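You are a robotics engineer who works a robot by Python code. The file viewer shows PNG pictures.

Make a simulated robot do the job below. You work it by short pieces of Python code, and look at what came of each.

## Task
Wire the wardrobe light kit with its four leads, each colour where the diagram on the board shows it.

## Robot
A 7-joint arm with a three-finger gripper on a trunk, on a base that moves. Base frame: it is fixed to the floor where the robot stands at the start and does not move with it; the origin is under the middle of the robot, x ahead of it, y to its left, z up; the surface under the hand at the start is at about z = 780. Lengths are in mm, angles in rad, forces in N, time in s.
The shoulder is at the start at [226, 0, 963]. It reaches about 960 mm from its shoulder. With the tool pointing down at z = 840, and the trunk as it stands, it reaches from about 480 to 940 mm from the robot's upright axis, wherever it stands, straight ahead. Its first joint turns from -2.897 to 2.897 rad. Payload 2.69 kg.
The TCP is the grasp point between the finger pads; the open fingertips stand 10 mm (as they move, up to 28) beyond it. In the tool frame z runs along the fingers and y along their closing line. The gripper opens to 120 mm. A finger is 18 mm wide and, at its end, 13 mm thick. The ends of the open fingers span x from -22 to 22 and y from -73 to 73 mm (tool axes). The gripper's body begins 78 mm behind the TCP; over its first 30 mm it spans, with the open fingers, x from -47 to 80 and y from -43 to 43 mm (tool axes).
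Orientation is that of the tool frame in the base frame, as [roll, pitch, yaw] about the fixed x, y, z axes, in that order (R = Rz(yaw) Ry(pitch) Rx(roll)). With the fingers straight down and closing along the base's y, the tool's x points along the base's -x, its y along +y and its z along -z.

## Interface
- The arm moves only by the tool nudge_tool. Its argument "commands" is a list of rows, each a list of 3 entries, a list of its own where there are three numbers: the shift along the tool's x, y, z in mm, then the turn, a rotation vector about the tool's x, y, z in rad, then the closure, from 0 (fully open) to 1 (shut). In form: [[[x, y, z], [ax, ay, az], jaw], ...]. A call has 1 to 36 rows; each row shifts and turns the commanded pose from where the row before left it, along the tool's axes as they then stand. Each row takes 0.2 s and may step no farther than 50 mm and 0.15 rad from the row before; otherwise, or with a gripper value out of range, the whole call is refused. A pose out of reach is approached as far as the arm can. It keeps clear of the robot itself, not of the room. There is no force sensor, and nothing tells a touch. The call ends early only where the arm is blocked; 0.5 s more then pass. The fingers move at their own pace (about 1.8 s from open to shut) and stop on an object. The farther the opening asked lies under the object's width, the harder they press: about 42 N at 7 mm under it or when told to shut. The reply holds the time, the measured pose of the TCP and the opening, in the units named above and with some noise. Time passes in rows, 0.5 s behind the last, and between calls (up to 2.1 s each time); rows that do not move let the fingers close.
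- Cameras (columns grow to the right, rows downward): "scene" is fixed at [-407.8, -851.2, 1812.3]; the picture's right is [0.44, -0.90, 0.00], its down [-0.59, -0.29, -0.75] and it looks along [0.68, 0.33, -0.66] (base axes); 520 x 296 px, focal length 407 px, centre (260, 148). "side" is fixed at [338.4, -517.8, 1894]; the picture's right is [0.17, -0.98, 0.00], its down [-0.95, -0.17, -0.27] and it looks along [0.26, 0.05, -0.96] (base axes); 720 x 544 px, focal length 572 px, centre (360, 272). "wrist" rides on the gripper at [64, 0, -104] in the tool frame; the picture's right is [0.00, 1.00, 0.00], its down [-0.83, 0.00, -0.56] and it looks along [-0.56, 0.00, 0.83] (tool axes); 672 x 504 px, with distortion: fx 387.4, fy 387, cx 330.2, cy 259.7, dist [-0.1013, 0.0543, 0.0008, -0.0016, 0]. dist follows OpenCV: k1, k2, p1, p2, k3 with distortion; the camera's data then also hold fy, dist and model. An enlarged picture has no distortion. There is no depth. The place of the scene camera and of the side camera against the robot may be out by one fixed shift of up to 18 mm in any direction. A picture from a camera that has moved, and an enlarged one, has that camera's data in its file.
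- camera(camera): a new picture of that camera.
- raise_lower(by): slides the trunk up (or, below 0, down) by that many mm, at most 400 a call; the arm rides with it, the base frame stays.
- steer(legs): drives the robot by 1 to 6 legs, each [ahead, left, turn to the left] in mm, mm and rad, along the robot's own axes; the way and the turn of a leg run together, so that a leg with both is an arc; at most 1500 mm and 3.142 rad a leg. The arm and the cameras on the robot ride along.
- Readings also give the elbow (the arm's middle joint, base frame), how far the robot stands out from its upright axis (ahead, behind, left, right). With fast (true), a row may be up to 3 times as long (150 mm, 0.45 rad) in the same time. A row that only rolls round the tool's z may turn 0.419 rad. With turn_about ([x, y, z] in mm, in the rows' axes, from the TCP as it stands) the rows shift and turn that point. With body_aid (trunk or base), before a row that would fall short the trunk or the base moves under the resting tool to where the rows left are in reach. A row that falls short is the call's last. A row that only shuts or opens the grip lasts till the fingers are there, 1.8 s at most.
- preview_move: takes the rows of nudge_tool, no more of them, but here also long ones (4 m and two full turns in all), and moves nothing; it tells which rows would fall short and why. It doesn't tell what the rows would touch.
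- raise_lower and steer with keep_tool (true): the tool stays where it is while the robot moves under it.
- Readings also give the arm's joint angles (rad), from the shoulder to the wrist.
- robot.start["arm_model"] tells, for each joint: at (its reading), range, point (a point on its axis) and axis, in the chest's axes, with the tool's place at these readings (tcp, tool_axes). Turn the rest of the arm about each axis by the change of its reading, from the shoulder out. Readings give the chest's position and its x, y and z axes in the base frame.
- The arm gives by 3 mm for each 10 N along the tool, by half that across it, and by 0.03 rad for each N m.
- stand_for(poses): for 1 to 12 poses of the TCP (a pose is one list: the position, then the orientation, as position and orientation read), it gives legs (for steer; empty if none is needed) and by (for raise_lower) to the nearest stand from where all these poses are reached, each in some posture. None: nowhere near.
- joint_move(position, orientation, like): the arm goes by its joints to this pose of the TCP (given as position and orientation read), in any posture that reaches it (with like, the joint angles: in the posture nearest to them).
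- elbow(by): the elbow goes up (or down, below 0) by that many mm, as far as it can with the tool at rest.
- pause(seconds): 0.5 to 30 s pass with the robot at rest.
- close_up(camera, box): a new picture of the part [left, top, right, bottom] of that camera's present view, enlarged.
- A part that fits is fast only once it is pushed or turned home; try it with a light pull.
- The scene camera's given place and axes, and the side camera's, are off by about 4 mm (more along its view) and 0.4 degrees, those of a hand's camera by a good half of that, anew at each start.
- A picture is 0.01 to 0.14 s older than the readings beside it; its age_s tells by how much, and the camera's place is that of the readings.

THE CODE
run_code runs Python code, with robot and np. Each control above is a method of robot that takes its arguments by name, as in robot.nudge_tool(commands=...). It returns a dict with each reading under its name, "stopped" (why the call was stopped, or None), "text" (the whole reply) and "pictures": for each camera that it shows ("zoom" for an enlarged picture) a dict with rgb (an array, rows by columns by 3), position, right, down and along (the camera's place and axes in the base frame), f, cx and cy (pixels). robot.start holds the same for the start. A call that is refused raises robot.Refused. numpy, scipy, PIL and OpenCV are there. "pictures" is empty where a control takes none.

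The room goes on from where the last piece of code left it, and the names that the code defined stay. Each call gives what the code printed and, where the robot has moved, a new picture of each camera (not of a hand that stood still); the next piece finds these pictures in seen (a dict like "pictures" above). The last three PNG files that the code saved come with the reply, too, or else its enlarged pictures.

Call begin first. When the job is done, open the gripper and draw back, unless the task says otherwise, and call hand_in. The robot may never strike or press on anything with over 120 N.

Request:
begin()

```text
The code runs in /workdir/runs/start0.
t: 0.0
position: [423.0, -324.1, 1107.9]
orientation: [-3.141, -0.001, -3.14]
opening: 120.1
joint angles: [-0.024, 2.128, 0.974, 1.663, 0.888, 2.011, 1.169]
elbow: [522.9, -23.8, 1170.7]
trunk travel left (down, up): [-540.0, 73.0]
robot x, y, heading: [0.2, -2.9, 0.003]
stands out: [597.0, 306.0, 306.0, 405.0]
chest position: [127.3, 1.0, 961.8]
chest axes: [[1.0, 0.0, 0.0], [0.0, 1.0, 0.0], [0.0, 0.0, 1.0]]
at 0 s; pictures: scene, wrist, side
```

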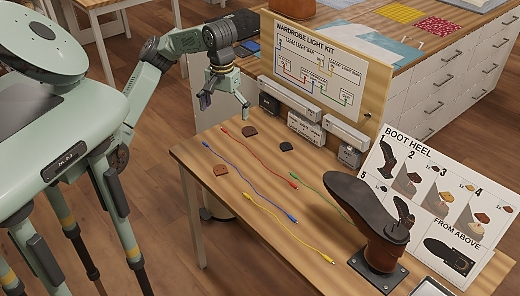

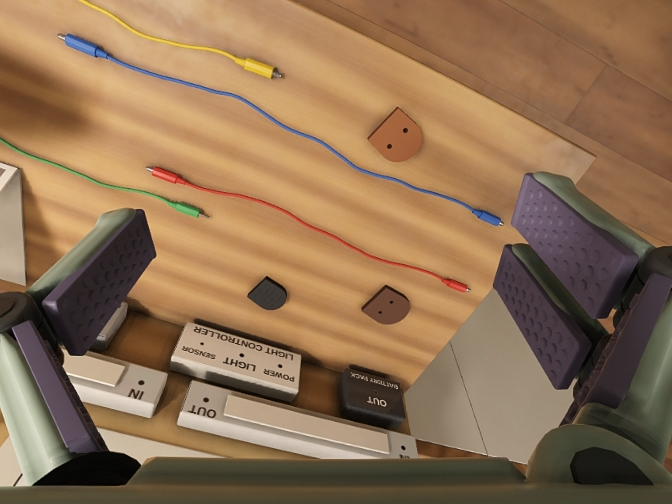

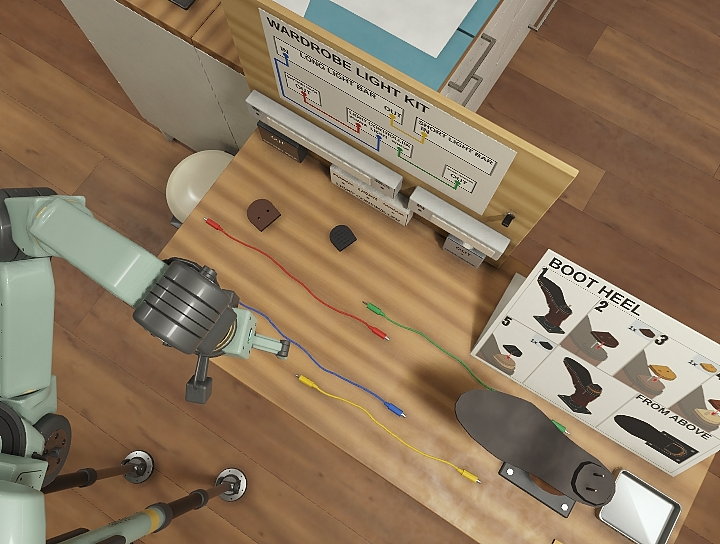

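```python
import json
s=robot.start
print({k:v for k,v in s.items() if k not in('pictures',)})
for k,p in s['pictures'].items(): print(k,{a:b for a,b in p.items() if a!='rgb'})
r=robot.close_up(camera='side',box=[240,0,540,230])
r=robot.close_up(camera='scene',box=[250,10,400,175])
r=robot.close_up(camera='side',box=[230,80,530,290])
```

```text
{'stopped': None, 'text': 't: 0.0\nposition: [423.0, -324.1, 1107.9]\norientation: [-3.141, -0.001, -3.14]\nopening: 120.1\njoint angles: [-0.024, 2.128, 0.974, 1.663, 0.888, 2.011, 1.169]\nelbow: [522.9, -23.8, 1170.7]\ntrunk travel left (down, up): [-540.0, 73.0]\nrobot x, y, heading: [0.2, -2.9, 0.003]\nstands out: [597.0, 306.0, 306.0, 405.0]\nchest position: [127.3, 1.0, 961.8]\nchest axes: [[1.0, 0.0, 0.0], [0.0, 1.0, 0.0], [0.0, 0.0, 1.0]]', 't': 0.0, 'position': [423.0, -324.1, 1107.9], 'orientation': [-3.141, -0.001, -3.14], 'opening': 120.1, 'joint angles': [-0.024, 2.128, 0.974, 1.663, 0.888, 2.011, 1.169], 'elbow': [522.9, -23.8, 1170.7], 'trunk travel left (down, up)': [-540.0, 73.0], 'robot x, y, heading': [0.2, -2.9, 0.003], 'stands out': [597.0, 306.0, 306.0, 405.0], 'chest position': [127.3, 1.0, 961.8], 'chest axes': [[1.0, 0.0, 0.0], [0.0, 1.0, 0.0], [0.0, 0.0, 1.0]], 'arm_model': {'at': [-0.02461, 2.12791, 0.97459, 1.66347, 0.88872, 2.00992, 1.16937], 'range': [[-2.86234, 2.86234], [-1.15192, 2.16421], [-2.56563, 2.56563], [0.03491, 2.56563], [-2.86234, 2.86234], [-2.00713, 2.00713], [-3.00197, 3.00197]], 'point': [[100.0, 0.0, 100.0], [100.0, 0.0, 0.0], [191.6, 2.3, 57.1], [395.7, -21.9, 207.2], [383.9, -119.9, 276.3], [297.2, -323.8, 380.5], [297.2, -323.8, 310.5]], 'axis': [[0.0, 0.0, -1.0], [0.0246, -0.9997, 0.0], [0.8485, 0.0209, 0.5287], [0.4512, -0.5506, -0.7023], [-0.3538, -0.8328, 0.4256], [0.9204, -0.391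, 0.0001], [-0.0001, -0.0005, -1.0]], 'slides': [False, False, False, False, False, False, False], 'tcp': [297.2, -323.9, 145.1], 'tool_axes': [[-1.0, 0.0003, 0.0001], [0.0003, 1.0, -0.0005], [-0.0001, -0.0005, -1.0]]}}
scene {'position': array([-407.8, -851.2, 1812.3]), 'right': array([ 0.4403, -0.8979,  0.    ]), 'down': array([-0.5903, -0.2894, -0.7535]), 'along': array([ 0.6765,  0.3317, -0.6575]), 'f': 406.6, 'cx': 260.0, 'cy': 148.0, 'age_s': 0.055}
wrist {'position': array([ 358.7, -323.8, 1210.8]), 'right': array([-4.e-03,  1.e+00, -4.e-04]), 'down': array([0.8312, 0.0036, 0.5561]), 'along': array([ 0.5561,  0.002 , -0.8312]), 'f': 387.4, 'cx': 330.2, 'cy': 259.7, 'fy': 387.0, 'dist': array([-0.1013,  0.0543,  0.0008, -0.0016,  0.    ]), 'model': 'radial', 'age_s': 0.032}
side {'position': array([ 338.4, -517.8, 1894. ]), 'right': array([ 0.174 , -0.9848,  0.    ]), 'down': array([-0.9487, -0.1676, -0.268 ]), 'along': array([ 0.264 ,  0.0466, -0.9634]), 'f': 572.3, 'cx': 360.0, 'cy': 272.0, 'age_s': 0.052}
at 0 s; pictures: 002_zoom.png, 003_zoom.png, 004_zoom.png
```

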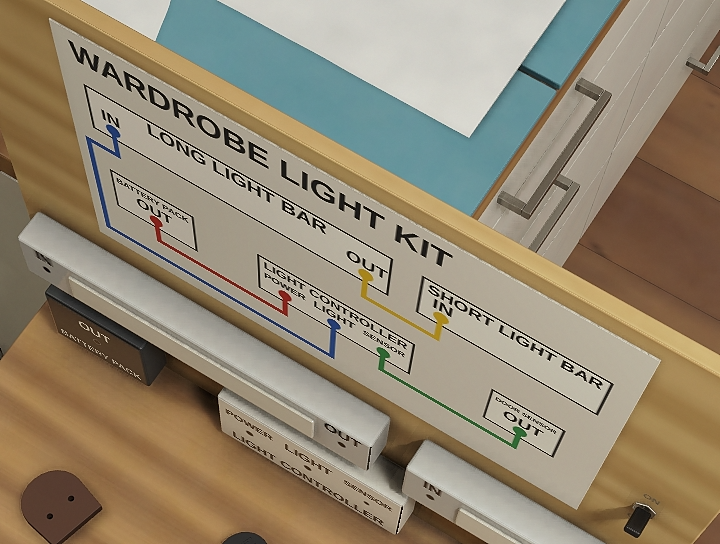

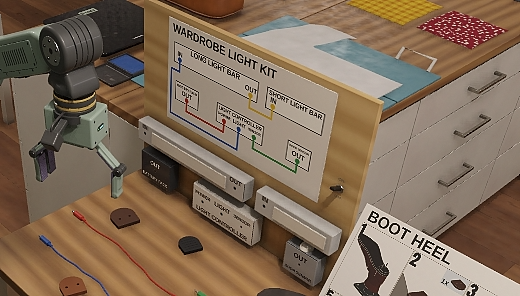

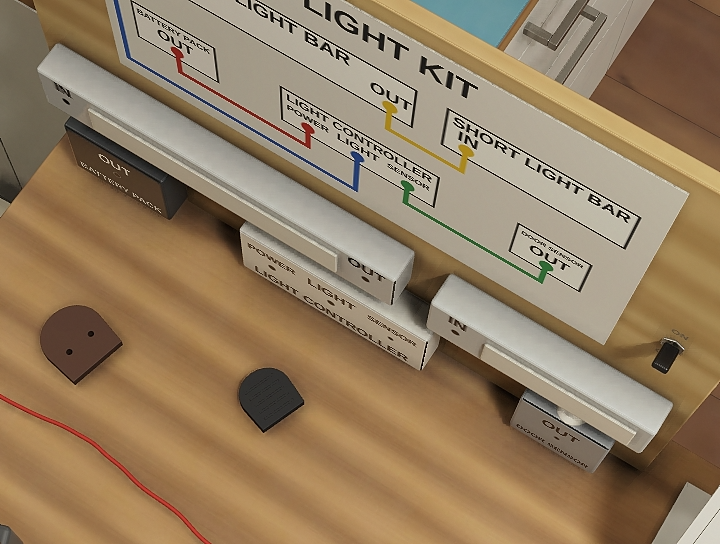

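```python
r=robot.close_up(camera='side',box=[180,180,420,360])
r=robot.close_up(camera='side',box=[280,280,600,520])
r=robot.close_up(camera='wrist',box=[40,10,320,230])
```

```text
at 0 s; pictures: 005_zoom.png, 006_zoom.png, 007_zoom.png
```

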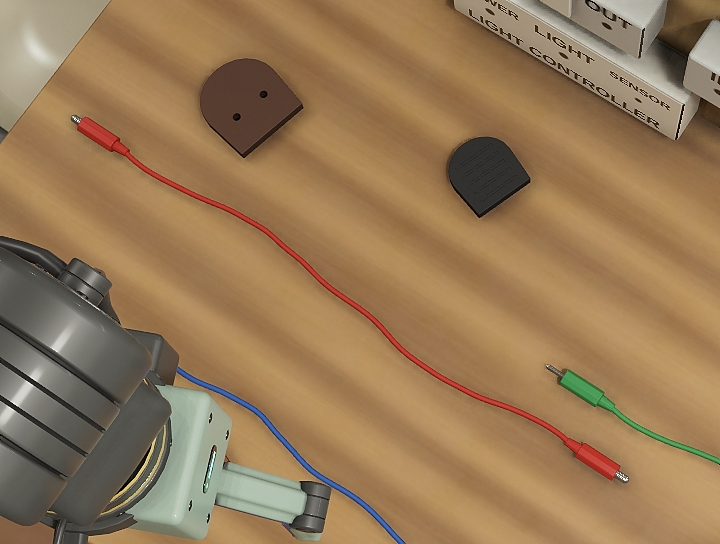

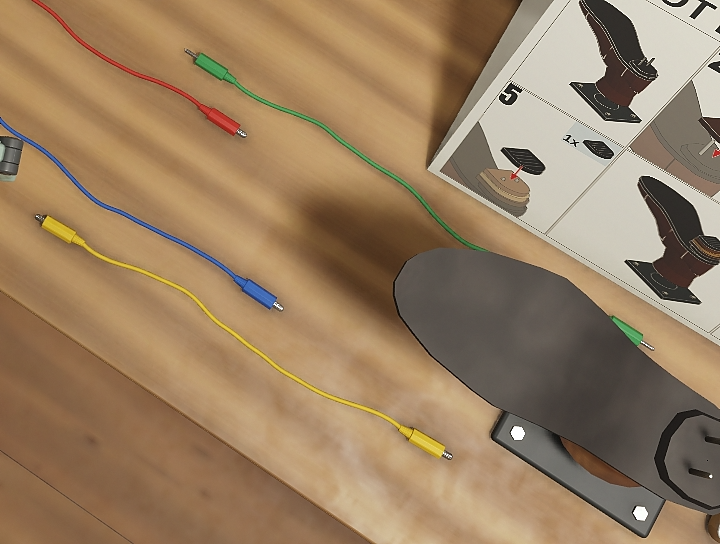

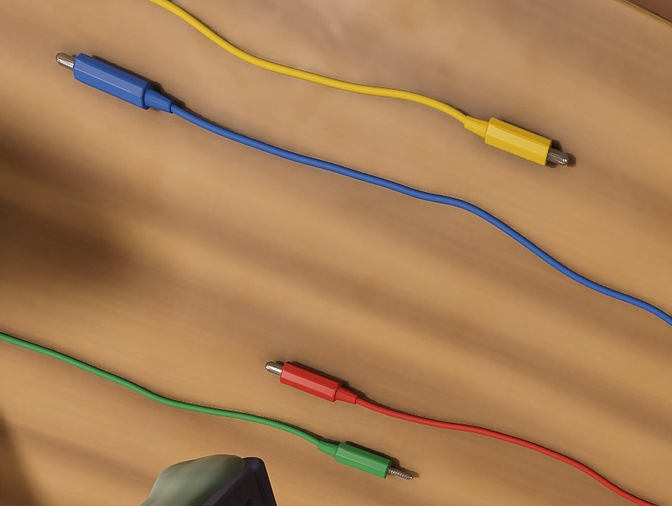

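```python
import cv2
from PIL import Image, ImageDraw
from scipy.spatial.transform import Rotation as Rot
np.set_printoptions(precision=2,suppress=True,linewidth=160)
def ray(p,u,v):
    if p.get('dist') is not None:
        K=np.array([[p['f'],0,p['cx']],[0,p.get('fy',p['f']),p['cy']],[0,0,1.]])
        x,y=cv2.undistortPoints(np.array([[[u,v]]],float),K,np.array(p['dist'],float))[0,0]
    else:
        x=(u-p['cx'])/p['f'];y=(v-p['cy'])/p.get('fy',p['f'])
    d=x*np.array(p['right'])+y*np.array(p['down'])+np.array(p['along'])
    return np.array(p['position'],float),d/np.linalg.norm(d)
def onz(p,u,v,z):
    o,d=ray(p,u,v);return o+d*(z-o[2])/d[2]
def onplane(p,u,v,P,n):
    o,d=ray(p,u,v);return o+d*((P-o)@n)/(d@n)
def proj(p,X):
    q=np.array(X,float)-p['position'];x=q@p['right']/(q@p['along']);y=q@p['down']/(q@p['along'])
    if p.get('dist') is not None:
        k1,k2,p1,p2,k3=p['dist'];r2=x*x+y*y;k=1+k1*r2+k2*r2*r2
        x,y=x*k+2*p1*x*y+p2*(r2+2*x*x),y*k+p1*(r2+2*y*y)+2*p2*x*y
    return np.array([p['cx']+p['f']*x,p['cy']+p.get('fy',p['f'])*y])
def tri(obs):
    A=np.zeros((3,3));b=np.zeros(3);rs=[]
    for p,u,v in obs:
        o,d=ray(p,u,v);M=np.eye(3)-np.outer(d,d);A+=M;b+=M@o;rs.append((o,M))
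    X=np.linalg.solve(A,b)
    return X,np.array([np.linalg.norm(M@(X-o)) for o,M in rs])
S=s['pictures']['side'];W0=s['pictures']['wrist'];C=s['pictures']['scene']
pts={'red1 tip':((205,219),(470,290)),'red2 tip':((389,339),(147,168)),'green1 tip':((362,301),(209,216)),'blue2 tip':((406,417),(58,37)),'yel1 tip':((295,375),(284,76)),
'batt':((278,145),(374,393)),'power':((343,192),(280,367)),'light':((368,198),(241,355)),'sensor':((393,213),(202,343)),'longout':((383,195),(208,400)),'shortin':((420,218),(141,382))}
for k,(a,b) in pts.items():
    print(k,tri([(S,*a),(W0,*b)]))
for k,a in {'tablecorner':(158,250),'edge':(450,520),'edge2':(250,390),'leftedge':(250,135),'yel2':(480,482),'green2':(570,435),'card':(472,354)}.items(): print(k,onz(S,*a,780))
```

```text
red1 tip (array([ 700.54, -123.73,  777.28]), array([2.75, 2.75]))
red2 tip (array([ 520.97, -543.72,  770.72]), array([0.08, 0.08]))
green1 tip (array([ 587.01, -478.27,  770.18]), array([0.57, 0.57]))
blue2 tip (array([ 379.69, -599.3 ,  773.5 ]), array([0.42, 0.42]))
yel1 tip (array([ 421.19, -373.71,  758.43]), array([0.3, 0.3]))
batt (array([ 869.72, -252.26,  825.66]), array([0.25, 0.25]))
power (array([ 786.56, -399.01,  840.84]), array([6.33, 6.33]))
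light (array([ 788.97, -453.98,  819.81]), array([0.91, 0.91]))
sensor (array([ 766.92, -508.71,  817.59]), array([1.19, 1.19]))
longout (array([ 764.22, -480.35,  913.19]), array([7.23, 7.23]))
shortin (array([ 731.71, -555.64,  913.12]), array([6.52, 6.52]))
tablecorner [617.81 -49.52 780.  ]
edge [ 214.83 -704.47  780.  ]
edge2 [ 376.62 -297.63  780.  ]
leftedge [ 905.36 -175.88  780.  ]
yel2 [ 288.42 -750.09  780.  ]
green2 [ 400.16 -906.19  780.  ]
card [ 518.68 -707.    780.  ]
at 0 s; pictures: none, as the robot has not moved
```

```python
last=dict(s)
def Rm(o): return Rot.from_euler('xyz',o).as_matrix()
def upd(r):
    global last
    last=r
    if r.get('stopped'): print('STOPPED',r['stopped'])
    return r
def pose(): return np.array(last['position'],float),Rm(last['orientation'])
cmdP,cmdR=pose(); jaw=0.0
def rows_to(P0,R0,P1,R1,j,step=30,astep=0.1):
    rv=Rot.from_matrix(R0.T@R1).as_rotvec()
    n=int(max(1,np.ceil(np.linalg.norm(P1-P0)/step),np.ceil(np.linalg.norm(rv)/astep)))
    rows=[];R=R0.copy()
    for i in range(n):
        rows.append([list(map(float,R.T@((P1-P0)/n))),list(map(float,rv/n)),float(j)])
        R=R@Rot.from_rotvec(rv/n).as_matrix()
    return rows
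def resync():
    global cmdP,cmdR
    cmdP,cmdR=pose()
def go(P=None,R=None,j=None,step=30,astep=0.1,quiet=False,**kw):
    global cmdP,cmdR,jaw
    P=cmdP if P is None else np.array(P,float); R=cmdR if R is None else R
    if j is not None: jaw=j
    rows=rows_to(cmdP,cmdR,P,R,jaw,step,astep)
    ok=True
    for i in range(0,len(rows),36):
        r=upd(robot.nudge_tool(commands=rows[i:i+36],**kw))
        if r['stopped']: ok=False;break
    p,Rr=pose()
    if ok: cmdP,cmdR=P.copy(),R.copy()
    else: print(r['text']);resync()
    if not quiet: print('at',p,'err',p-P,'rot err',Rot.from_matrix(Rr@R.T).as_rotvec()*1000,'open',r['opening'])
    return r
def Rz(a): return Rot.from_euler('z',a).as_matrix()
def Ry(a): return Rot.from_euler('y',a).as_matrix()
def Rx(a): return Rot.from_euler('x',a).as_matrix()
RD=np.diag([-1.,1,-1])
def Rtool(yaw,tilt=0,flip=False):
    R=Rz(yaw)@Ry(-tilt)@RD
    return R@Rz(np.pi) if flip else R
def save(p,name,scale=1):
    im=Image.fromarray(np.array(p['rgb'],np.uint8))
    if scale!=1: im=im.resize((int(im.width*scale),int(im.height*scale)),Image.LANCZOS)
    im.save(name)
YB=np.radians(-23.5)
r=go([600,-360,1020],Rtool(YB,np.radians(10)),j=0.9)
print(r['text'])
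```

```text
at [ 601.3 -359.2 1019.8] err [ 1.3  0.8 -0.2] rot err [ 3.46 -0.93 -1.82] open 12.0
t: 1.9
position: [601.3, -359.2, 1019.8]
orientation: [3.138, 0.174, 2.729]
opening: 12.0
joint angles: [-0.065, 1.957, 1.183, 1.555, 1.337, 1.876, 1.969]
elbow: [556.2, -11.7, 1111.2]
joints allow a turn about the tool's z of: [1.047, -4.887]
trunk travel left (down, up): [-540.0, 73.0]
robot x, y, heading: [0.2, -2.9, 0.003]
stands out: [639.0, 306.0, 306.0, 403.0]
chest position: [127.3, 0.9, 961.5]
chest axes: [[1.0, 0.0, 0.0], [0.0, 1.0, 0.0001], [0.0, -0.0001, 1.0]]
at 2 s; pictures: scene, wrist, side
```

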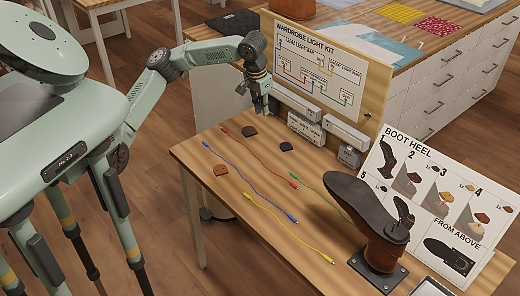

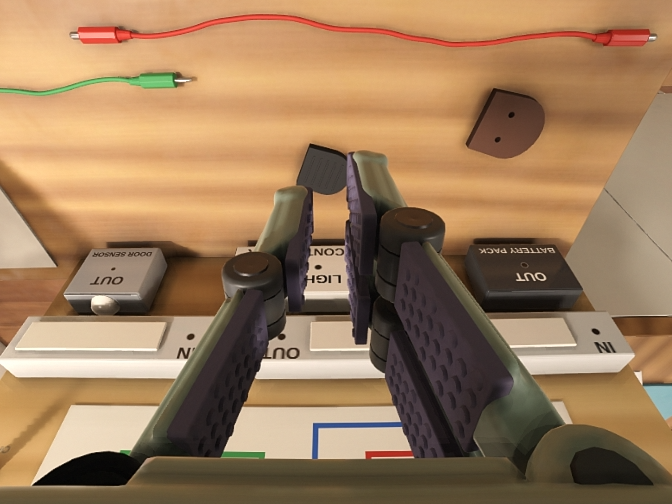

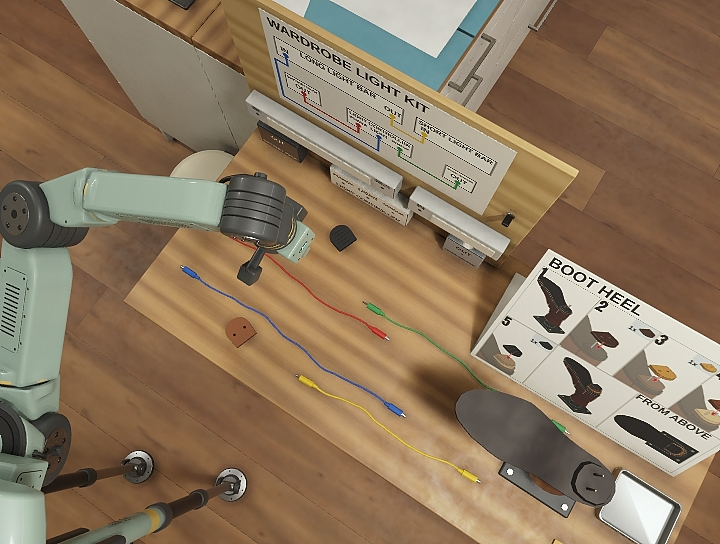

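```python
Wf=seen['wrist']; pf=pose()
z=robot.close_up(camera='wrist',box=[230,130,450,360]); Zf=z['pictures']['zoom']; print({a:b for a,b in Zf.items() if a!='rgb'})
r=go(j=0.0)
views=[]
for P in ([640,-260,960],[560,-470,960]):
    go(P,Rtool(YB,np.radians(12)))
    robot.pause(seconds=0.5)
    c=robot.camera(camera='wrist');views.append(c['pictures']['wrist'])
save(Zf,'zf.png');save(views[0],'v0.png',1.5);save(views[1],'v1.png',1.5)
```

```text
{'position': array([ 526.9, -327.2, 1110.6]), 'right': array([0.4 , 0.92, 0.  ]), 'down': array([ 0.66, -0.29,  0.69]), 'along': array([ 0.64, -0.27, -0.72]), 'f': 834.6, 'cx': 313.6, 'cy': 285.7, 'age_s': 0.037}
at [ 601.4 -359.1 1019.9] err [ 1.4  0.9 -0.1] rot err [ 2.66 -2.76 -1.81] open 119.6
at [ 640.7 -260.3  959.6] err [ 0.7 -0.3 -0.4] rot err [ 0.71  0.17 -3.32] open 119.6
at [ 559.8 -471.   959.2] err [-0.2 -1.  -0.8] rot err [ 4.69 -0.48 -2.49] open 119.6
at 8 s; pictures: scene, wrist, side, zf.png, v0.png, v1.png
```

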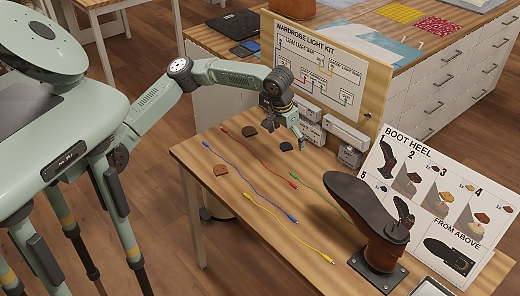

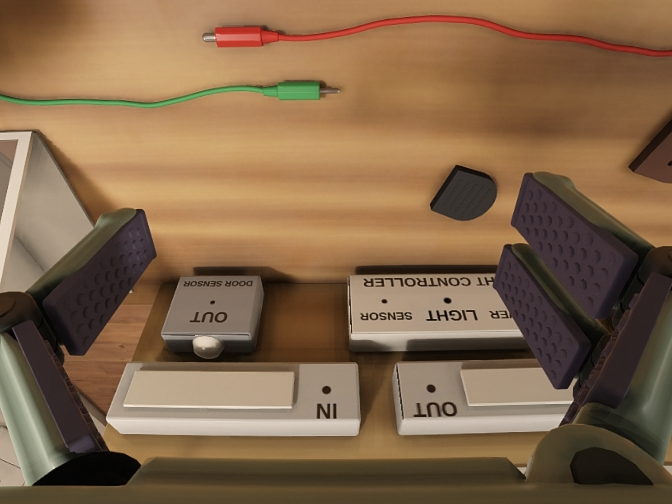

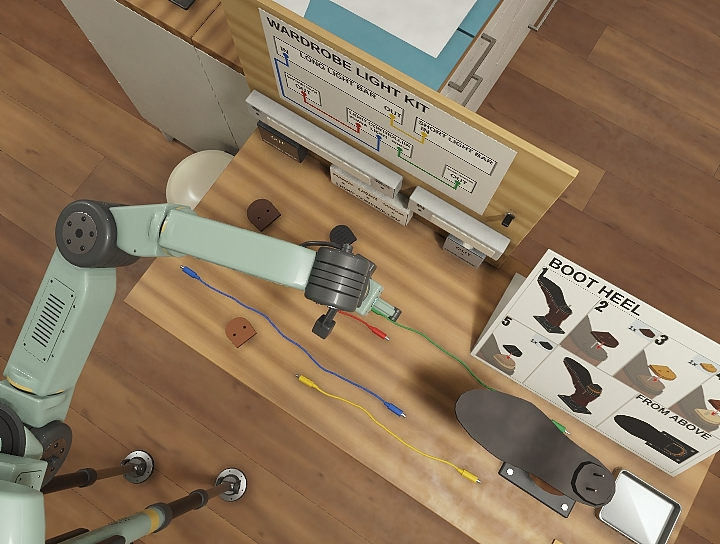

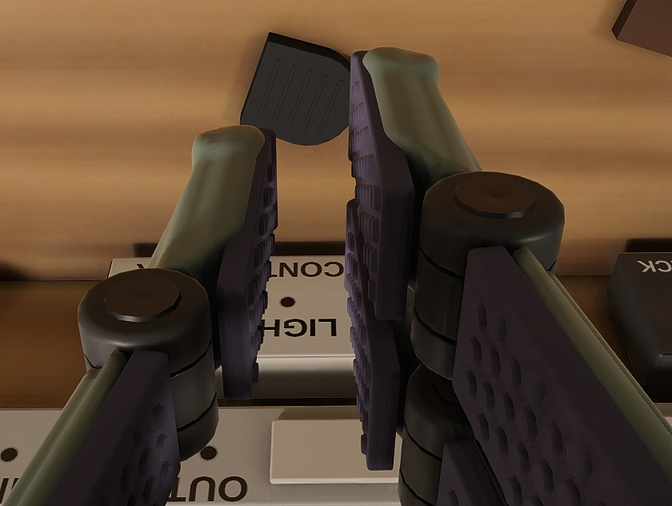

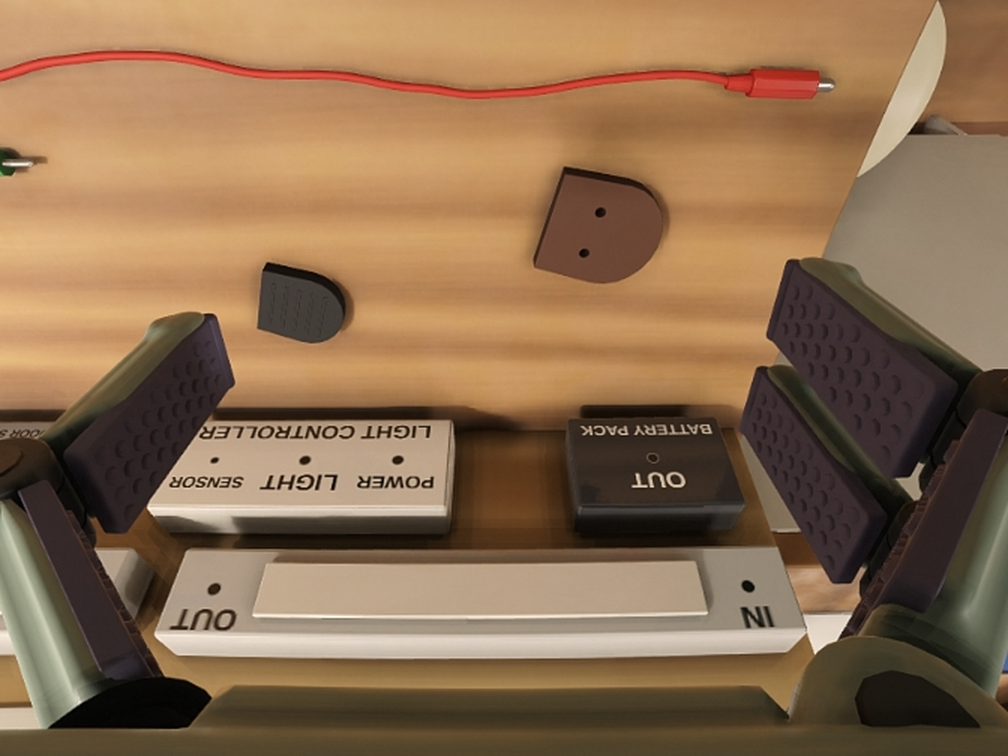

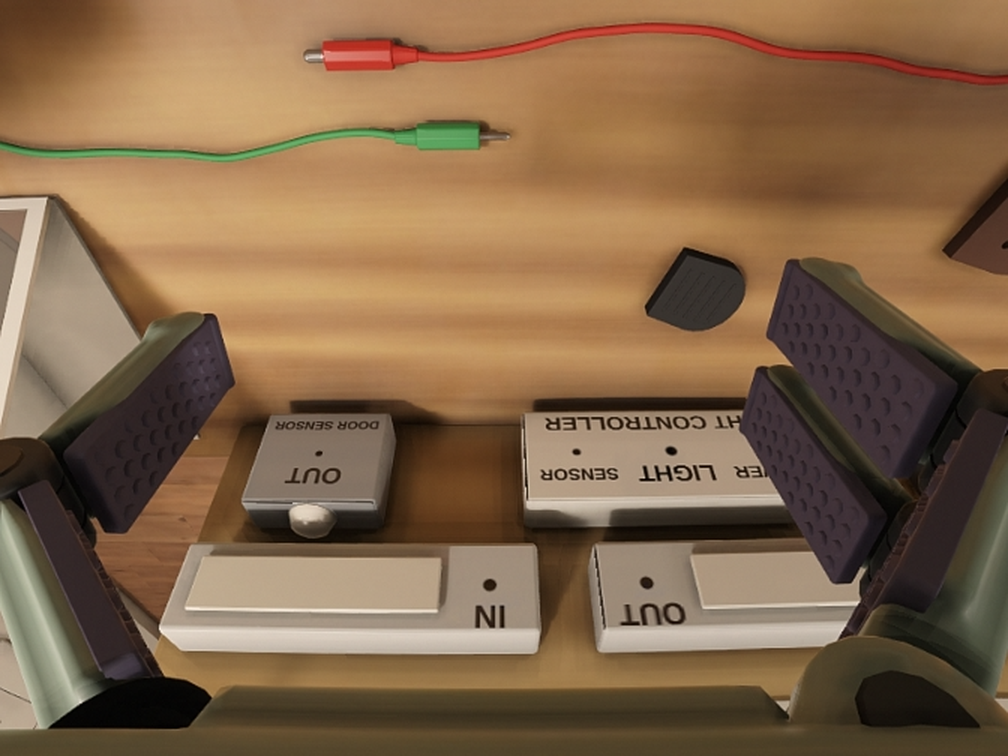

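```python
def blob(p,u,v,r=7,show=False):
    g=np.array(p['rgb'],float).mean(2)
    for _ in range(3):
        u0,v0=int(round(u)),int(round(v))
        w=g[v0-r:v0+r+1,u0-r:u0+r+1]
        bg=np.median(np.concatenate([w[0],w[-1],w[:,0],w[:,-1]]));mn=w.min()
        m=np.clip((bg-w)/(bg-mn)-0.25,0,0.5)
        yy,xx=np.mgrid[-r:r+1,-r:r+1]; m=m*((xx**2+yy**2)<=r*r)
        u=u0+(m*xx).sum()/m.sum();v=v0+(m*yy).sum()/m.sum()
    return u,v
V0,V1=views
O={'light':[(V0,203,307),(V1,447,300.5),(Wf,318,267),(W0,241,355)],
'sensor':[(V0,143,307),(V1,384.5,301),(W0,202,343)],
'power':[(V0,265.5,306.5),(W0,280,367)],
'longout':[(V0,142.5,392.5),(V1,431,388.5),(Wf,281.5,337),(W0,208,400)],
'shortin':[(V1,326.5,390),(Wf,190,337),(W0,141,382)],
'longin':[(V0,498.5,390.5),(Wf,595,331)],
'door':[(V1,212.5,302),(Wf,113,269)],
}
SK={}
for k,o in O.items():
    ob=[(p,*blob(p,u,v,5)) for p,u,v in o]
    X,e=tri(ob);SK[k]=X;print(k,X,e)
X,e=tri([(V0,435.3,305.5),(Wf,524.5,265)]);SK['batt']=X;print(X,e)
n=np.array([np.cos(YB),np.sin(YB),0]);t=np.array([-n[1],n[0],0])
for k,X in SK.items(): print(k,X@n,X@t,X[2])
# finger geometry in tool frame
def totool(X,pz): return pz[1].T@(X-pz[0])
print('cam',totool(Zf['position'],pf), pf[1].T@Zf['along'])
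def on_tool_y(p,u,v,y,pz):
    return totool(onplane(p,u,v,pz[0]+pz[1][:,1]*y,pz[1][:,1]),pz)
def on_tool_x(p,u,v,x,pz):
    return totool(onplane(p,u,v,pz[0]+pz[1][:,0]*x,pz[1][:,0]),pz)
for nm,u,v,x in [('single tip near',275,130,9),('rear tip near',351,52,22),('front tip near',347,202,-4),('rear pad top',385,172,22),('single pad top',250,235,9),('rear pad top far',380,318,4),('front pad top far',367,469,-22),('single top far',250,397,-9),('single tip far',278,245,-9)]:
    print(nm,on_tool_x(Zf,u,v,x,pf))
```

```text
light [ 778.12 -449.16  829.88] [0.33 0.19 0.61 0.26]
sensor [ 755.5  -502.69  830.09] [0.2  0.25 0.06]
power [ 800.75 -396.01  829.85] [0.11 0.11]
longout [ 766.13 -476.85  915.06] [0.5  0.07 0.65 0.22]
shortin [ 736.46 -551.02  914.37] [0.14 0.04 0.17]
longin [ 871.28 -218.84  917.01] [0.07 0.07]
door [ 694.55 -646.72  830.3 ] [0.07 0.07]
[ 857.64 -250.51  833.55] [0.19 0.19]
light 892.6863126513855 -101.63555599143706 829.8783079515199
sensor 893.2865443594876 -159.74605557893554 830.0879182530177
power 892.2431999486068 -43.86996425543972 829.8536804932698
longout 892.7255919428018 -131.804870308893 915.0597936815456
shortin 895.0968228719768 -211.66057338562842 914.3656249554497
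longin 886.2801785648019 146.73012252576177 917.0072935059095
door 894.8234392787645 -316.13379232878583 830.2957123943803
batt 886.4013110297534 112.24910468125393 833.5547383506412
cam [  64.05   -0.15 -103.45] [-0.56  0.    0.83]
single tip near [ 9.   -6.22 24.81]
rear tip near [22.    5.89 24.98]
front tip near [-4.    5.96 24.28]
rear pad top [ 22.     8.19 -17.25]
single pad top [ 9.   -8.16 -9.35]
rear pad top far [  4.     8.28 -20.74]
front pad top far [-22.     7.75 -20.81]
single top far [ -9.    -8.12 -20.59]
single tip far [-9.   -5.82 18.11]
at 8 s; pictures: none, as the robot has not moved
```

```python
YB=np.radians(-23.0)
n=np.array([np.cos(YB),np.sin(YB),0]);t=np.array([-n[1],n[0],0])
Rp=Ry(np.radians(-14))@Rx(np.radians(-88))@RD
go([540,-500,1120],Rtool(0,0),j=0.9)
rows=rows_to(cmdP,cmdR,np.array([540,-600,1200.]),Rp,0.9)
print(robot.preview_move(commands=rows)['text'])
```

```text
at [ 541.7 -496.1 1100.5] err [  1.7   3.9 -19.5] rot err [-11.23 -27.75 -45.74] open 12.0
every row is in reach
at 10 s; pictures: scene, wrist, side
```

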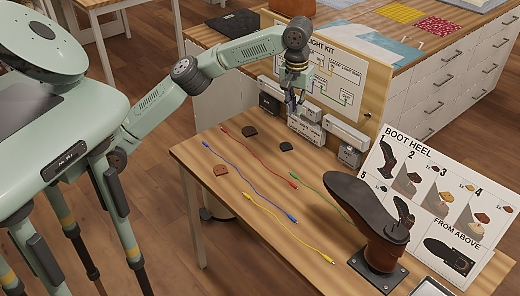

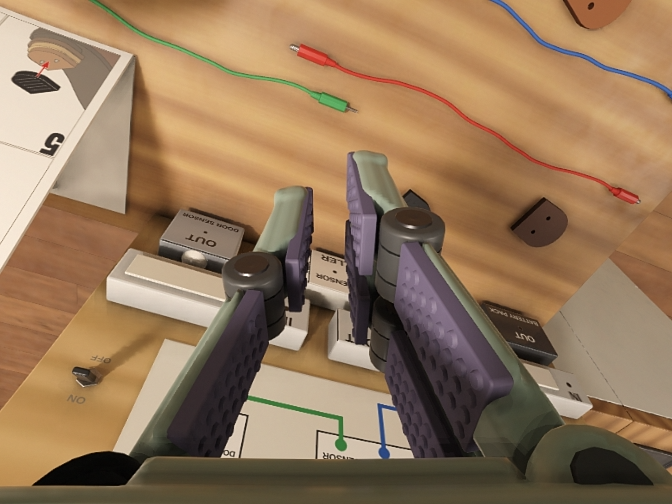

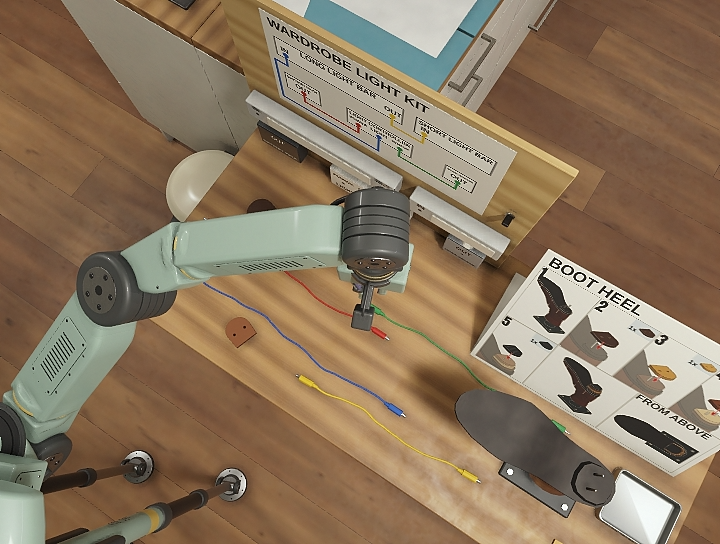

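```python
print(last['text'])
r=upd(robot.pause(seconds=0.5));print(r['text'])
r=go([540,-600,1200.],Rp)
r=upd(robot.pause(seconds=0.5));print(r['text'])
c=robot.camera(camera='side')['pictures']['side']
pp=pose()
uv=proj(c,pp[0]-pp[1][:,2]*100);print(uv)
Zs=robot.close_up(camera='side',box=[int(uv[0]-160),int(uv[1]-120),int(uv[0]+160),int(uv[1]+120)])['pictures']['zoom']
```

```text
t: 9.9
position: [541.7, -496.1, 1100.5]
orientation: [-3.131, 0.028, 3.096]
opening: 12.0
joint angles: [0.538, 2.145, 1.454, 0.796, 1.234, 2.021, 1.745]
elbow: [465.7, -185.0, 1163.1]
out of reach, approached as far as the arm can: row 6 (row 6: joint 2, 6 at its end (1 is at the shoulder); short by 20.0 mm and 0.052 rad)
joints allow a turn about the tool's z of: [1.222, -4.712]
trunk travel left (down, up): [-540.0, 73.0]
robot x, y, heading: [0.2, -2.9, 0.003]
stands out: [587.0, 306.0, 306.0, 539.0]
chest position: [125.6, -0.4, 964.0]
chest axes: [[1.0, 0.0, 0.0], [0.0, 1.0, 0.0001], [0.0, -0.0001, 1.0]]
t: 10.4
position: [541.8, -496.1, 1100.3]
orientation: [-3.13, 0.03, 3.096]
opening: 12.0
joint angles: [0.536, 2.145, 1.454, 0.798, 1.236, 2.021, 1.745]
elbow: [465.7, -185.0, 1163.1]
trunk travel left (down, up): [-540.0, 73.0]
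robot x, y, heading: [0.2, -2.9, 0.003]
stands out: [587.0, 306.0, 306.0, 539.0]
chest position: [125.6, -0.4, 964.1]
chest axes: [[1.0, 0.0, 0.0], [0.0, 1.0, 0.0], [0.0, 0.0, 1.0]]
at [ 534.7 -596.5 1181.1] err [ -5.3   3.5 -18.9] rot err [-10.07 -28.42 -51.07] open 12.0
t: 14.5
position: [535.0, -596.3, 1181.0]
orientation: [-1.596, 0.271, 3.093]
opening: 12.0
joint angles: [0.131, 1.525, 0.922, 1.691, 1.861, 0.7, 1.585]
elbow: [578.5, -75.0, 965.8]
trunk travel left (down, up): [-540.0, 73.0]
robot x, y, heading: [0.2, -2.9, 0.003]
stands out: [640.0, 306.0, 306.0, 624.0]
chest position: [126.2, 0.6, 962.9]
chest axes: [[1.0, 0.0, 0.0], [0.0, 1.0, 0.0], [0.0, 0.0, 1.0]]
[370.75 269.19]
at 14 s; pictures: scene, wrist, side, 026_zoom.png
```

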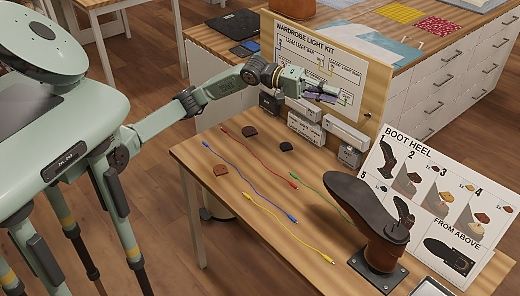

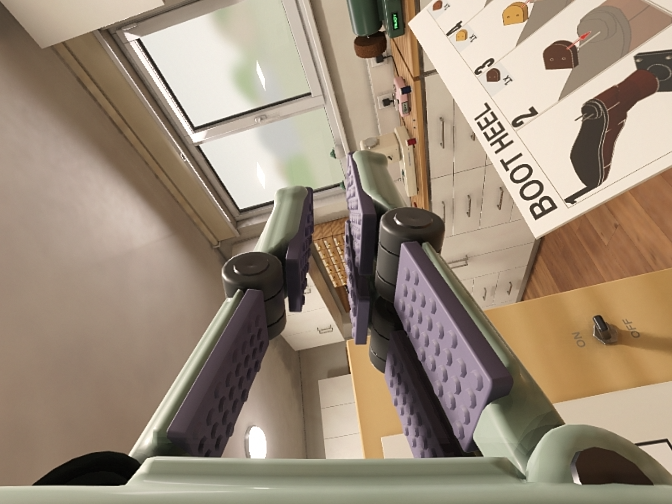

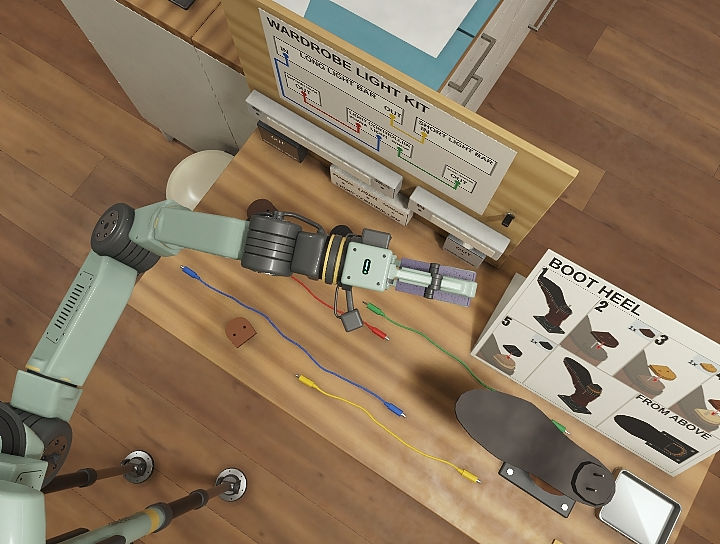

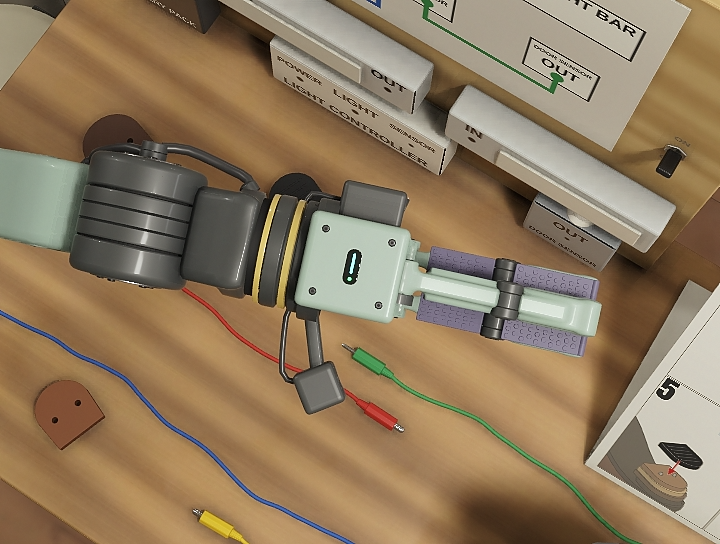

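```python
def go(P=None,R=None,j=None,step=30,astep=0.1,quiet=False,**kw):
    global cmdP,cmdR,jaw
    P=cmdP if P is None else np.array(P,float); R=cmdR if R is None else R
    if j is not None: jaw=j
    rows=rows_to(cmdP,cmdR,P,R,jaw,step,astep)
    ok=True
    for i in range(0,len(rows),36):
        r=upd(robot.nudge_tool(commands=rows[i:i+36],**kw))
        if r['stopped'] or 'out of reach' in r['text']: ok=False;break
    p,Rr=pose()
    if ok: cmdP,cmdR=P.copy(),R.copy()
    else:
        print(r['text']);resync();raise RuntimeError('move fell short')
    if not quiet: print('at',p,'err',p-P,'rot err',Rot.from_matrix(Rr@R.T).as_rotvec()*1000,'open',r['opening'])
    return r
resync()
for nm,u,v,y in [('tip top',598,280,6),('tip bot',585,356,6),('single tip',599,305,-12),('single tip2',594,337,-12),('box front',409,192,-10),('box back',345,181,-10),('palm front top',410,228,-25),('palm front bot',393,323,-25),('flange top',285,196,0),('flange bot',268,307,0),('cam front',345,400,0),('cam bot',308,415,0),('wrist top',150,142,0),('wrist bot',130,288,0),('cable',245,178,0),('knuckle',510,260,20),('knuckle2',492,339,20)]:
    print(nm,on_tool_y(Zs,u,v,y,pp))
for nm,pts in {'red':[(305,57),(325,56),(393,54),(417,55),(360,40),(360,70)],'green':[(510,135),(480,135),(417,137),(395,137),(450,121),(450,150)]}.items():
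    X=[onz(V1,u/1.5,v/1.5,786) for u,v in pts]
    print(nm,[round(np.linalg.norm(X[i+1]-X[i]),1) for i in (0,1,2,4)])
for nm,u,v in [('bar bottom',390,545),('bar top',390,628),('diff bot',300,558),('diff top',300,612),('door bot',330,415),('door top',310,500),('ctl bot',600,412),('ctl top',600,499)]:
    X=onplane(V1,u/1.5,v/1.5,SK['sensor'],n);print(nm,X@t,X[2])
for k,X in SK.items(): print(k,X@n,X@t,X[2])
```

```text
tip top [-24.83   6.    33.48]
tip bot [19.43  6.   35.55]
single tip [-10.61 -12.    34.09]
single tip2 [  7.52 -12.    35.2 ]
box front [-50.16 -10.   -83.41]
box back [ -48.6  -10.  -120.1]
palm front top [-29.74 -25.   -78.7 ]
palm front bot [ 23.64 -25.   -76.65]
flange top [ -33.59    0.   -152.44]
flange bot [  30.83   -0.   -148.37]
cam front [ 73.46  -0.   -93.71]
cam bot [  86.49   -0.   -112.62]
wrist top [ -47.52   -0.   -235.38]
wrist bot [  37.24    0.   -228.71]
cable [ -38.83   -0.   -177.19]
knuckle [-25.84  20.   -16.87]
knuckle2 [ 21.71  20.   -17.25]
red [np.float64(8.4), np.float64(28.3), np.float64(9.9), np.float64(11.7)]
green [np.float64(13.5), np.float64(28.5), np.float64(10.0), np.float64(13.3)]
bar bottom -272.2179577296693 892.6550967356443
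bar top -266.85541159503373 937.6299929499874
diff bot -319.05930275031614 900.7244224981724
diff top -312.4820565624417 930.1388762387485
door bot -322.71989307078917 799.4448888559202
door top -321.52233290709626 864.3757433841097
ctl bot -148.87307112983814 797.9518162821898
ctl top -157.0385607057412 864.1716666579036
light 891.7653956046872 -109.42174481715851 829.8783079515199
sensor 891.8585011203267 -167.5352696782012 830.0879182530177
power 891.8263932611513 -51.65448577916024 829.8536804932698
longout 891.5413998081154 -139.59025315170007 915.0597936815456
shortin 893.215676820436 -219.4636081988322 914.3656249554497
longin 887.5268773542183 138.9903800525513 917.0072935059095
door 892.0306143830963 -323.9304634303052 830.2957123943803
batt 887.3471053805765 104.50961807279182 833.5547383506412
at 14 s; pictures: none, as the robot has not moved
```

```python
go([600,-350,1050],Rtool(-0.2,np.radians(15)),j=0.6)
go([620,-100,1000],Rtool(0,np.radians(12)))
r=upd(robot.steer(legs=[[0,0,float(YB)],[10,-100,0]]));print(r['text'])
r=upd(robot.raise_lower(by=45));print(r['text']);resync()
```

```text
at [ 598.7 -349.8 1049.9] err [-1.3  0.2 -0.1] rot err [-2.88 -1.67  7.73] open 47.9
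at [619.1 -98.6 999. ] err [-0.9  1.4 -1. ] rot err [-3.51  0.43  1.85] open 47.9
t: 23.2
position: [499.5, -430.3, 1000.0]
orientation: [-3.14, 0.208, 2.74]
opening: 47.9
joint angles: [-0.815, 1.89, 1.004, 2.005, 1.227, 1.862, 1.82]
elbow: [496.9, -81.0, 1090.9]
trunk travel left (down, up): [-539.0, 74.0]
robot x, y, heading: [-30.4, -94.2, -0.403]
stands out: [646.0, 306.0, 306.0, 306.0]
chest position: [85.3, -146.1, 960.9]
chest axes: [[0.9185, -0.3953, -0.0001], [0.3953, 0.9185, 0.0002], [0.0, -0.0002, 1.0]]
t: 24.4
position: [499.7, -430.8, 1043.5]
orientation: [-3.14, 0.208, 2.74]
opening: 47.9
joint angles: [-0.815, 1.892, 1.004, 2.004, 1.225, 1.861, 1.822]
elbow: [495.6, -80.9, 1136.6]
trunk travel left (down, up): [-584.0, 29.0]
robot x, y, heading: [-30.5, -94.7, -0.403]
stands out: [646.0, 306.0, 306.0, 306.0]
chest position: [85.8, -146.7, 1006.9]
chest axes: [[0.9185, -0.3953, -0.0001], [0.3953, 0.9185, 0.0], [0.0001, 0.0, 1.0]]
at 24 s; pictures: scene, wrist, side
```

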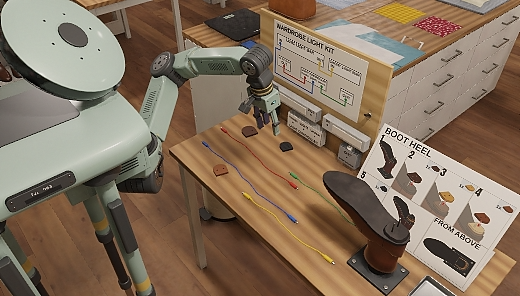

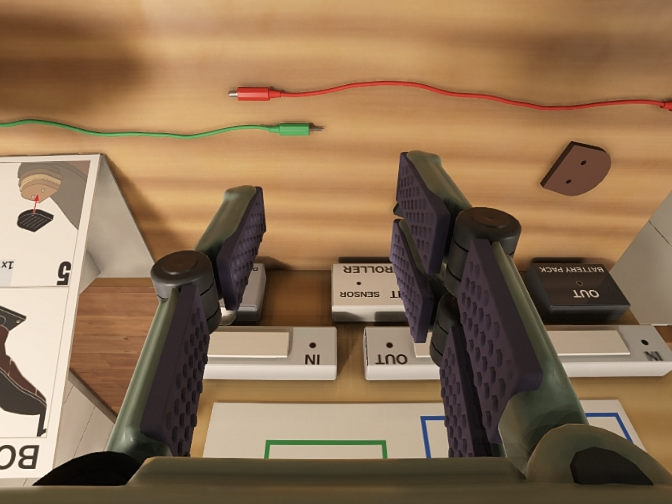

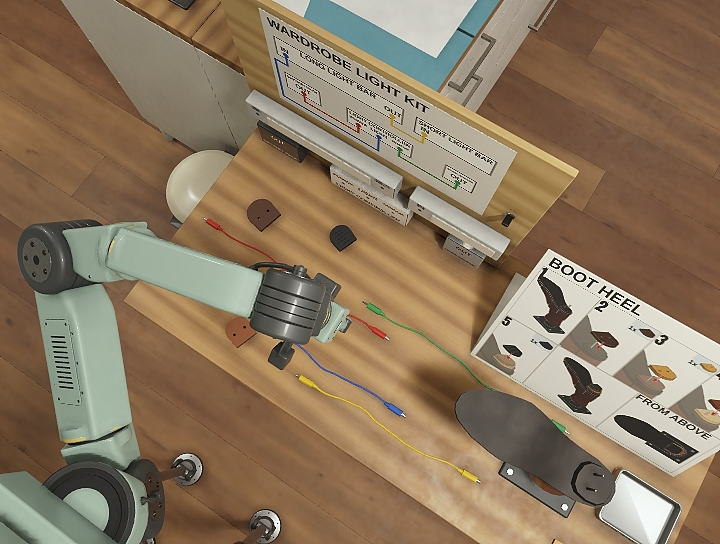

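```python
def B(a,b,c): return a*n+b*t+np.array([0,0,c],float)
def toB(X): return np.array([X@n,X@t,X[2]])
D=np.radians
def snap(box=None):
    ps=[];Rs=[]
    r=upd(robot.pause(seconds=0.5));ps.append(r['position']);Rs.append(Rm(r['orientation']))
    c=upd(robot.camera(camera='wrist')) if box is None else upd(robot.close_up(camera='wrist',box=[int(x) for x in box]))
    p=dict(c['pictures']['wrist' if box is None else 'zoom'])
    p['P']=np.array(c['position']);p['R']=Rm(c['orientation']);p['opening']=c['opening']
    return p
c=robot.camera(camera='wrist');print(c.keys(),c['text'])
```

```text
dict_keys(['stopped', 'text', 'taken', 'pictures']) taken
at 24 s; pictures: none, as the robot has not moved
```

```python
go(B(720,-150,960),Rtool(YB,D(12)),j=0)
np.set_printoptions(precision=4)
for i in range(5):
    r=upd(robot.pause(seconds=0.5));p=robot.camera(camera='wrist')['pictures']['wrist'];P,R=pose()
    print(r['position'],r['orientation'],p['position'],p['along'],R.T@(p['position']-P),R.T@p['along'],R.T@p['right'], blob(p,*proj(p,SK['sensor']),8))
np.set_printoptions(precision=2)
```

```text
at [ 603.  -419.2  959.6] err [-1.15  0.2  -0.4 ] rot err [ 4.08  3.09 -2.63] open 120.0
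[603.2, -420.2, 961.4] [3.139, 0.211, 2.739] [ 525.2 -387.7 1049.8] [ 0.6622 -0.2765 -0.6966] [  64.1091   -0.3892 -104.1378] [-0.5558  0.0029  0.8315] [ 0.0048  1.     -0.0003] (np.float64(309.7839947950553), np.float64(285.4510084580351))
[603.1, -420.2, 961.4] [3.139, 0.211, 2.739] [ 525.  -387.8 1049.7] [ 0.6622 -0.2765 -0.6966] [  64.1817   -0.5206 -104.0514] [-0.5558  0.0029  0.8315] [ 0.0047  0.9999 -0.0004] (np.float64(309.8505906879778), np.float64(285.5063701644661))
[603.1, -420.2, 961.4] [3.139, 0.211, 2.739] [ 525.  -387.8 1049.8] [ 0.6621 -0.2765 -0.6966] [  64.1608   -0.5204 -104.1492] [-0.5557  0.0029  0.8314] [ 0.0048  0.9999 -0.0003] (np.float64(309.88009470657875), np.float64(285.50803314730257))
[603.1, -420.2, 961.4] [3.139, 0.211, 2.739] [ 525.1 -387.8 1049.8] [ 0.6621 -0.2765 -0.6967] [  64.0708   -0.4813 -104.1298] [-0.5557  0.0029  0.8315] [ 0.0048  0.9999 -0.0003] (np.float64(309.8762477450391), np.float64(285.5206253758268))
[603.1, -420.2, 961.4] [3.139, 0.211, 2.739] [ 525.1 -387.8 1049.8] [ 0.6621 -0.2765 -0.6966] [  64.0708   -0.4813 -104.1298] [-0.5557  0.0029  0.8314] [ 0.0048  0.9999 -0.0003] (np.float64(309.8672755905512), np.float64(285.50696062992125))
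at 28 s; pictures: scene, wrist, side
```

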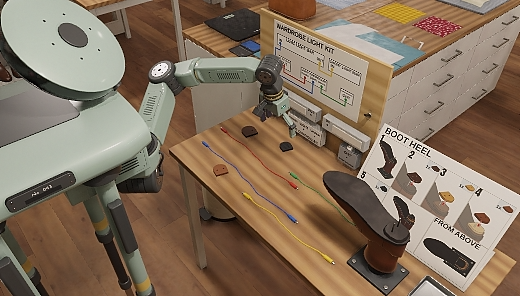

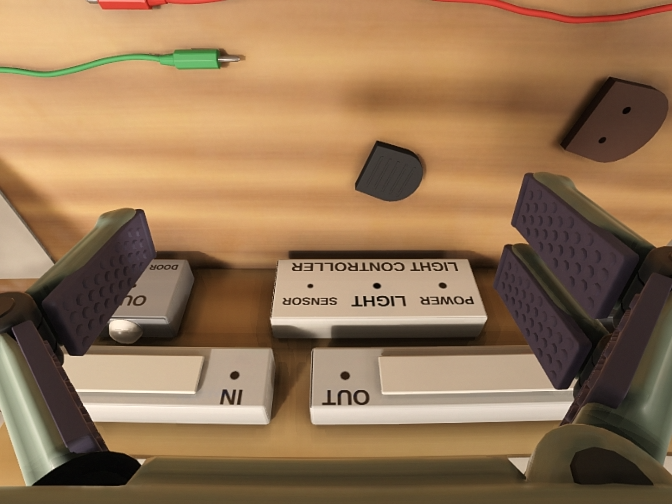

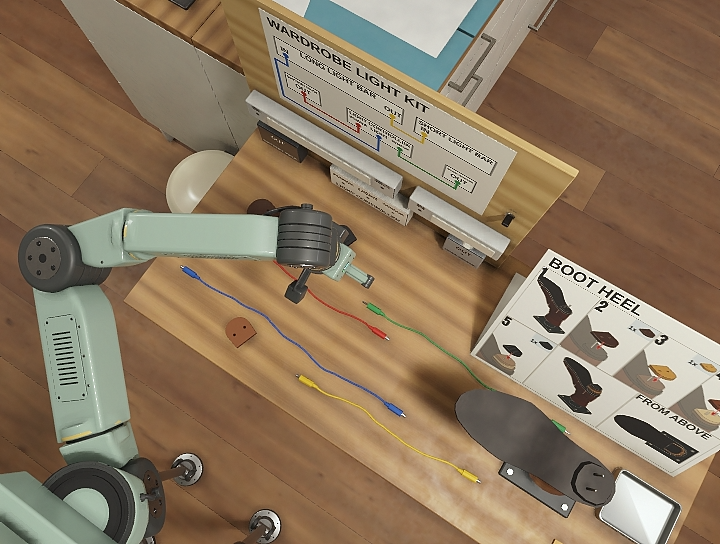

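```python
def snap(box=None,wait=0.5):
    r=upd(robot.pause(seconds=wait))
    c=robot.camera(camera='wrist') if box is None else robot.close_up(camera='wrist',box=[int(x) for x in box])
    p=dict(c['pictures']['wrist' if box is None else 'zoom'])
    p['P'],p['R']=pose();p['opening']=r['opening']
    return p
cal=[snap()]
for a,b,c,yw,tl in [(780,-260,900,0,12),(810,-300,870,0,20),(800,-180,860,0,25),(810,-100,900,0,5),(790,-110,930,25,12),(790,-110,930,-25,12),(810,-50,860,0,20),(790,60,920,0,12),(815,110,870,0,25),(780,100,940,15,25),(760,0,950,-10,30)]:
    go(B(a,b,c),Rtool(YB+D(yw),D(tl)),quiet=True);cal.append(snap(wait=0.8))
    print(toB(cal[-1]['P']),last['joint angles'])
ims=[np.array(p['rgb'],np.uint8) for p in cal]
Image.fromarray(np.vstack([np.hstack(ims[i:i+3]) for i in (0,3,6,9)])).resize((1512,1512)).save('cal.png')
```

```text
[ 778.13 -259.7   902.8 ] [-0.55, 1.765, 1.421, 1.67, 1.553, 1.613, 2.005]
[ 809.07 -300.35  871.9 ] [-0.463, 1.74, 1.506, 1.656, 1.723, 1.494, 1.93]
[ 799.72 -179.28  861.3 ] [-0.799, 1.71, 1.496, 1.902, 1.81, 1.407, 2.002]
[ 809.67 -100.09  902.  ] [-0.789, 1.756, 1.435, 1.532, 1.45, 1.651, 2.374]
[ 788.75 -110.17  930.4 ] [-0.826, 1.836, 1.412, 1.682, 1.496, 1.644, 1.82]
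[ 788.97 -110.18  930.7 ] [-0.888, 1.742, 1.328, 1.688, 1.457, 1.592, 2.74]
[808.89 -50.89 860.6 ] [-1.016, 1.663, 1.456, 1.808, 1.709, 1.421, 2.327]
[790.51  60.48 921.2 ] [-1.134, 1.723, 1.354, 1.621, 1.515, 1.592, 2.632]
[813.58 110.8  871.  ] [-1.265, 1.59, 1.401, 1.695, 1.714, 1.337, 2.7]
[779.85 100.18 939.6 ] [-1.292, 1.709, 1.312, 1.803, 1.688, 1.484, 2.344]
[759.54   1.39 951.6 ] [-1.292, 1.662, 1.241, 1.995, 1.628, 1.388, 2.573]
at 54 s; pictures: scene, wrist, side, cal.png
```

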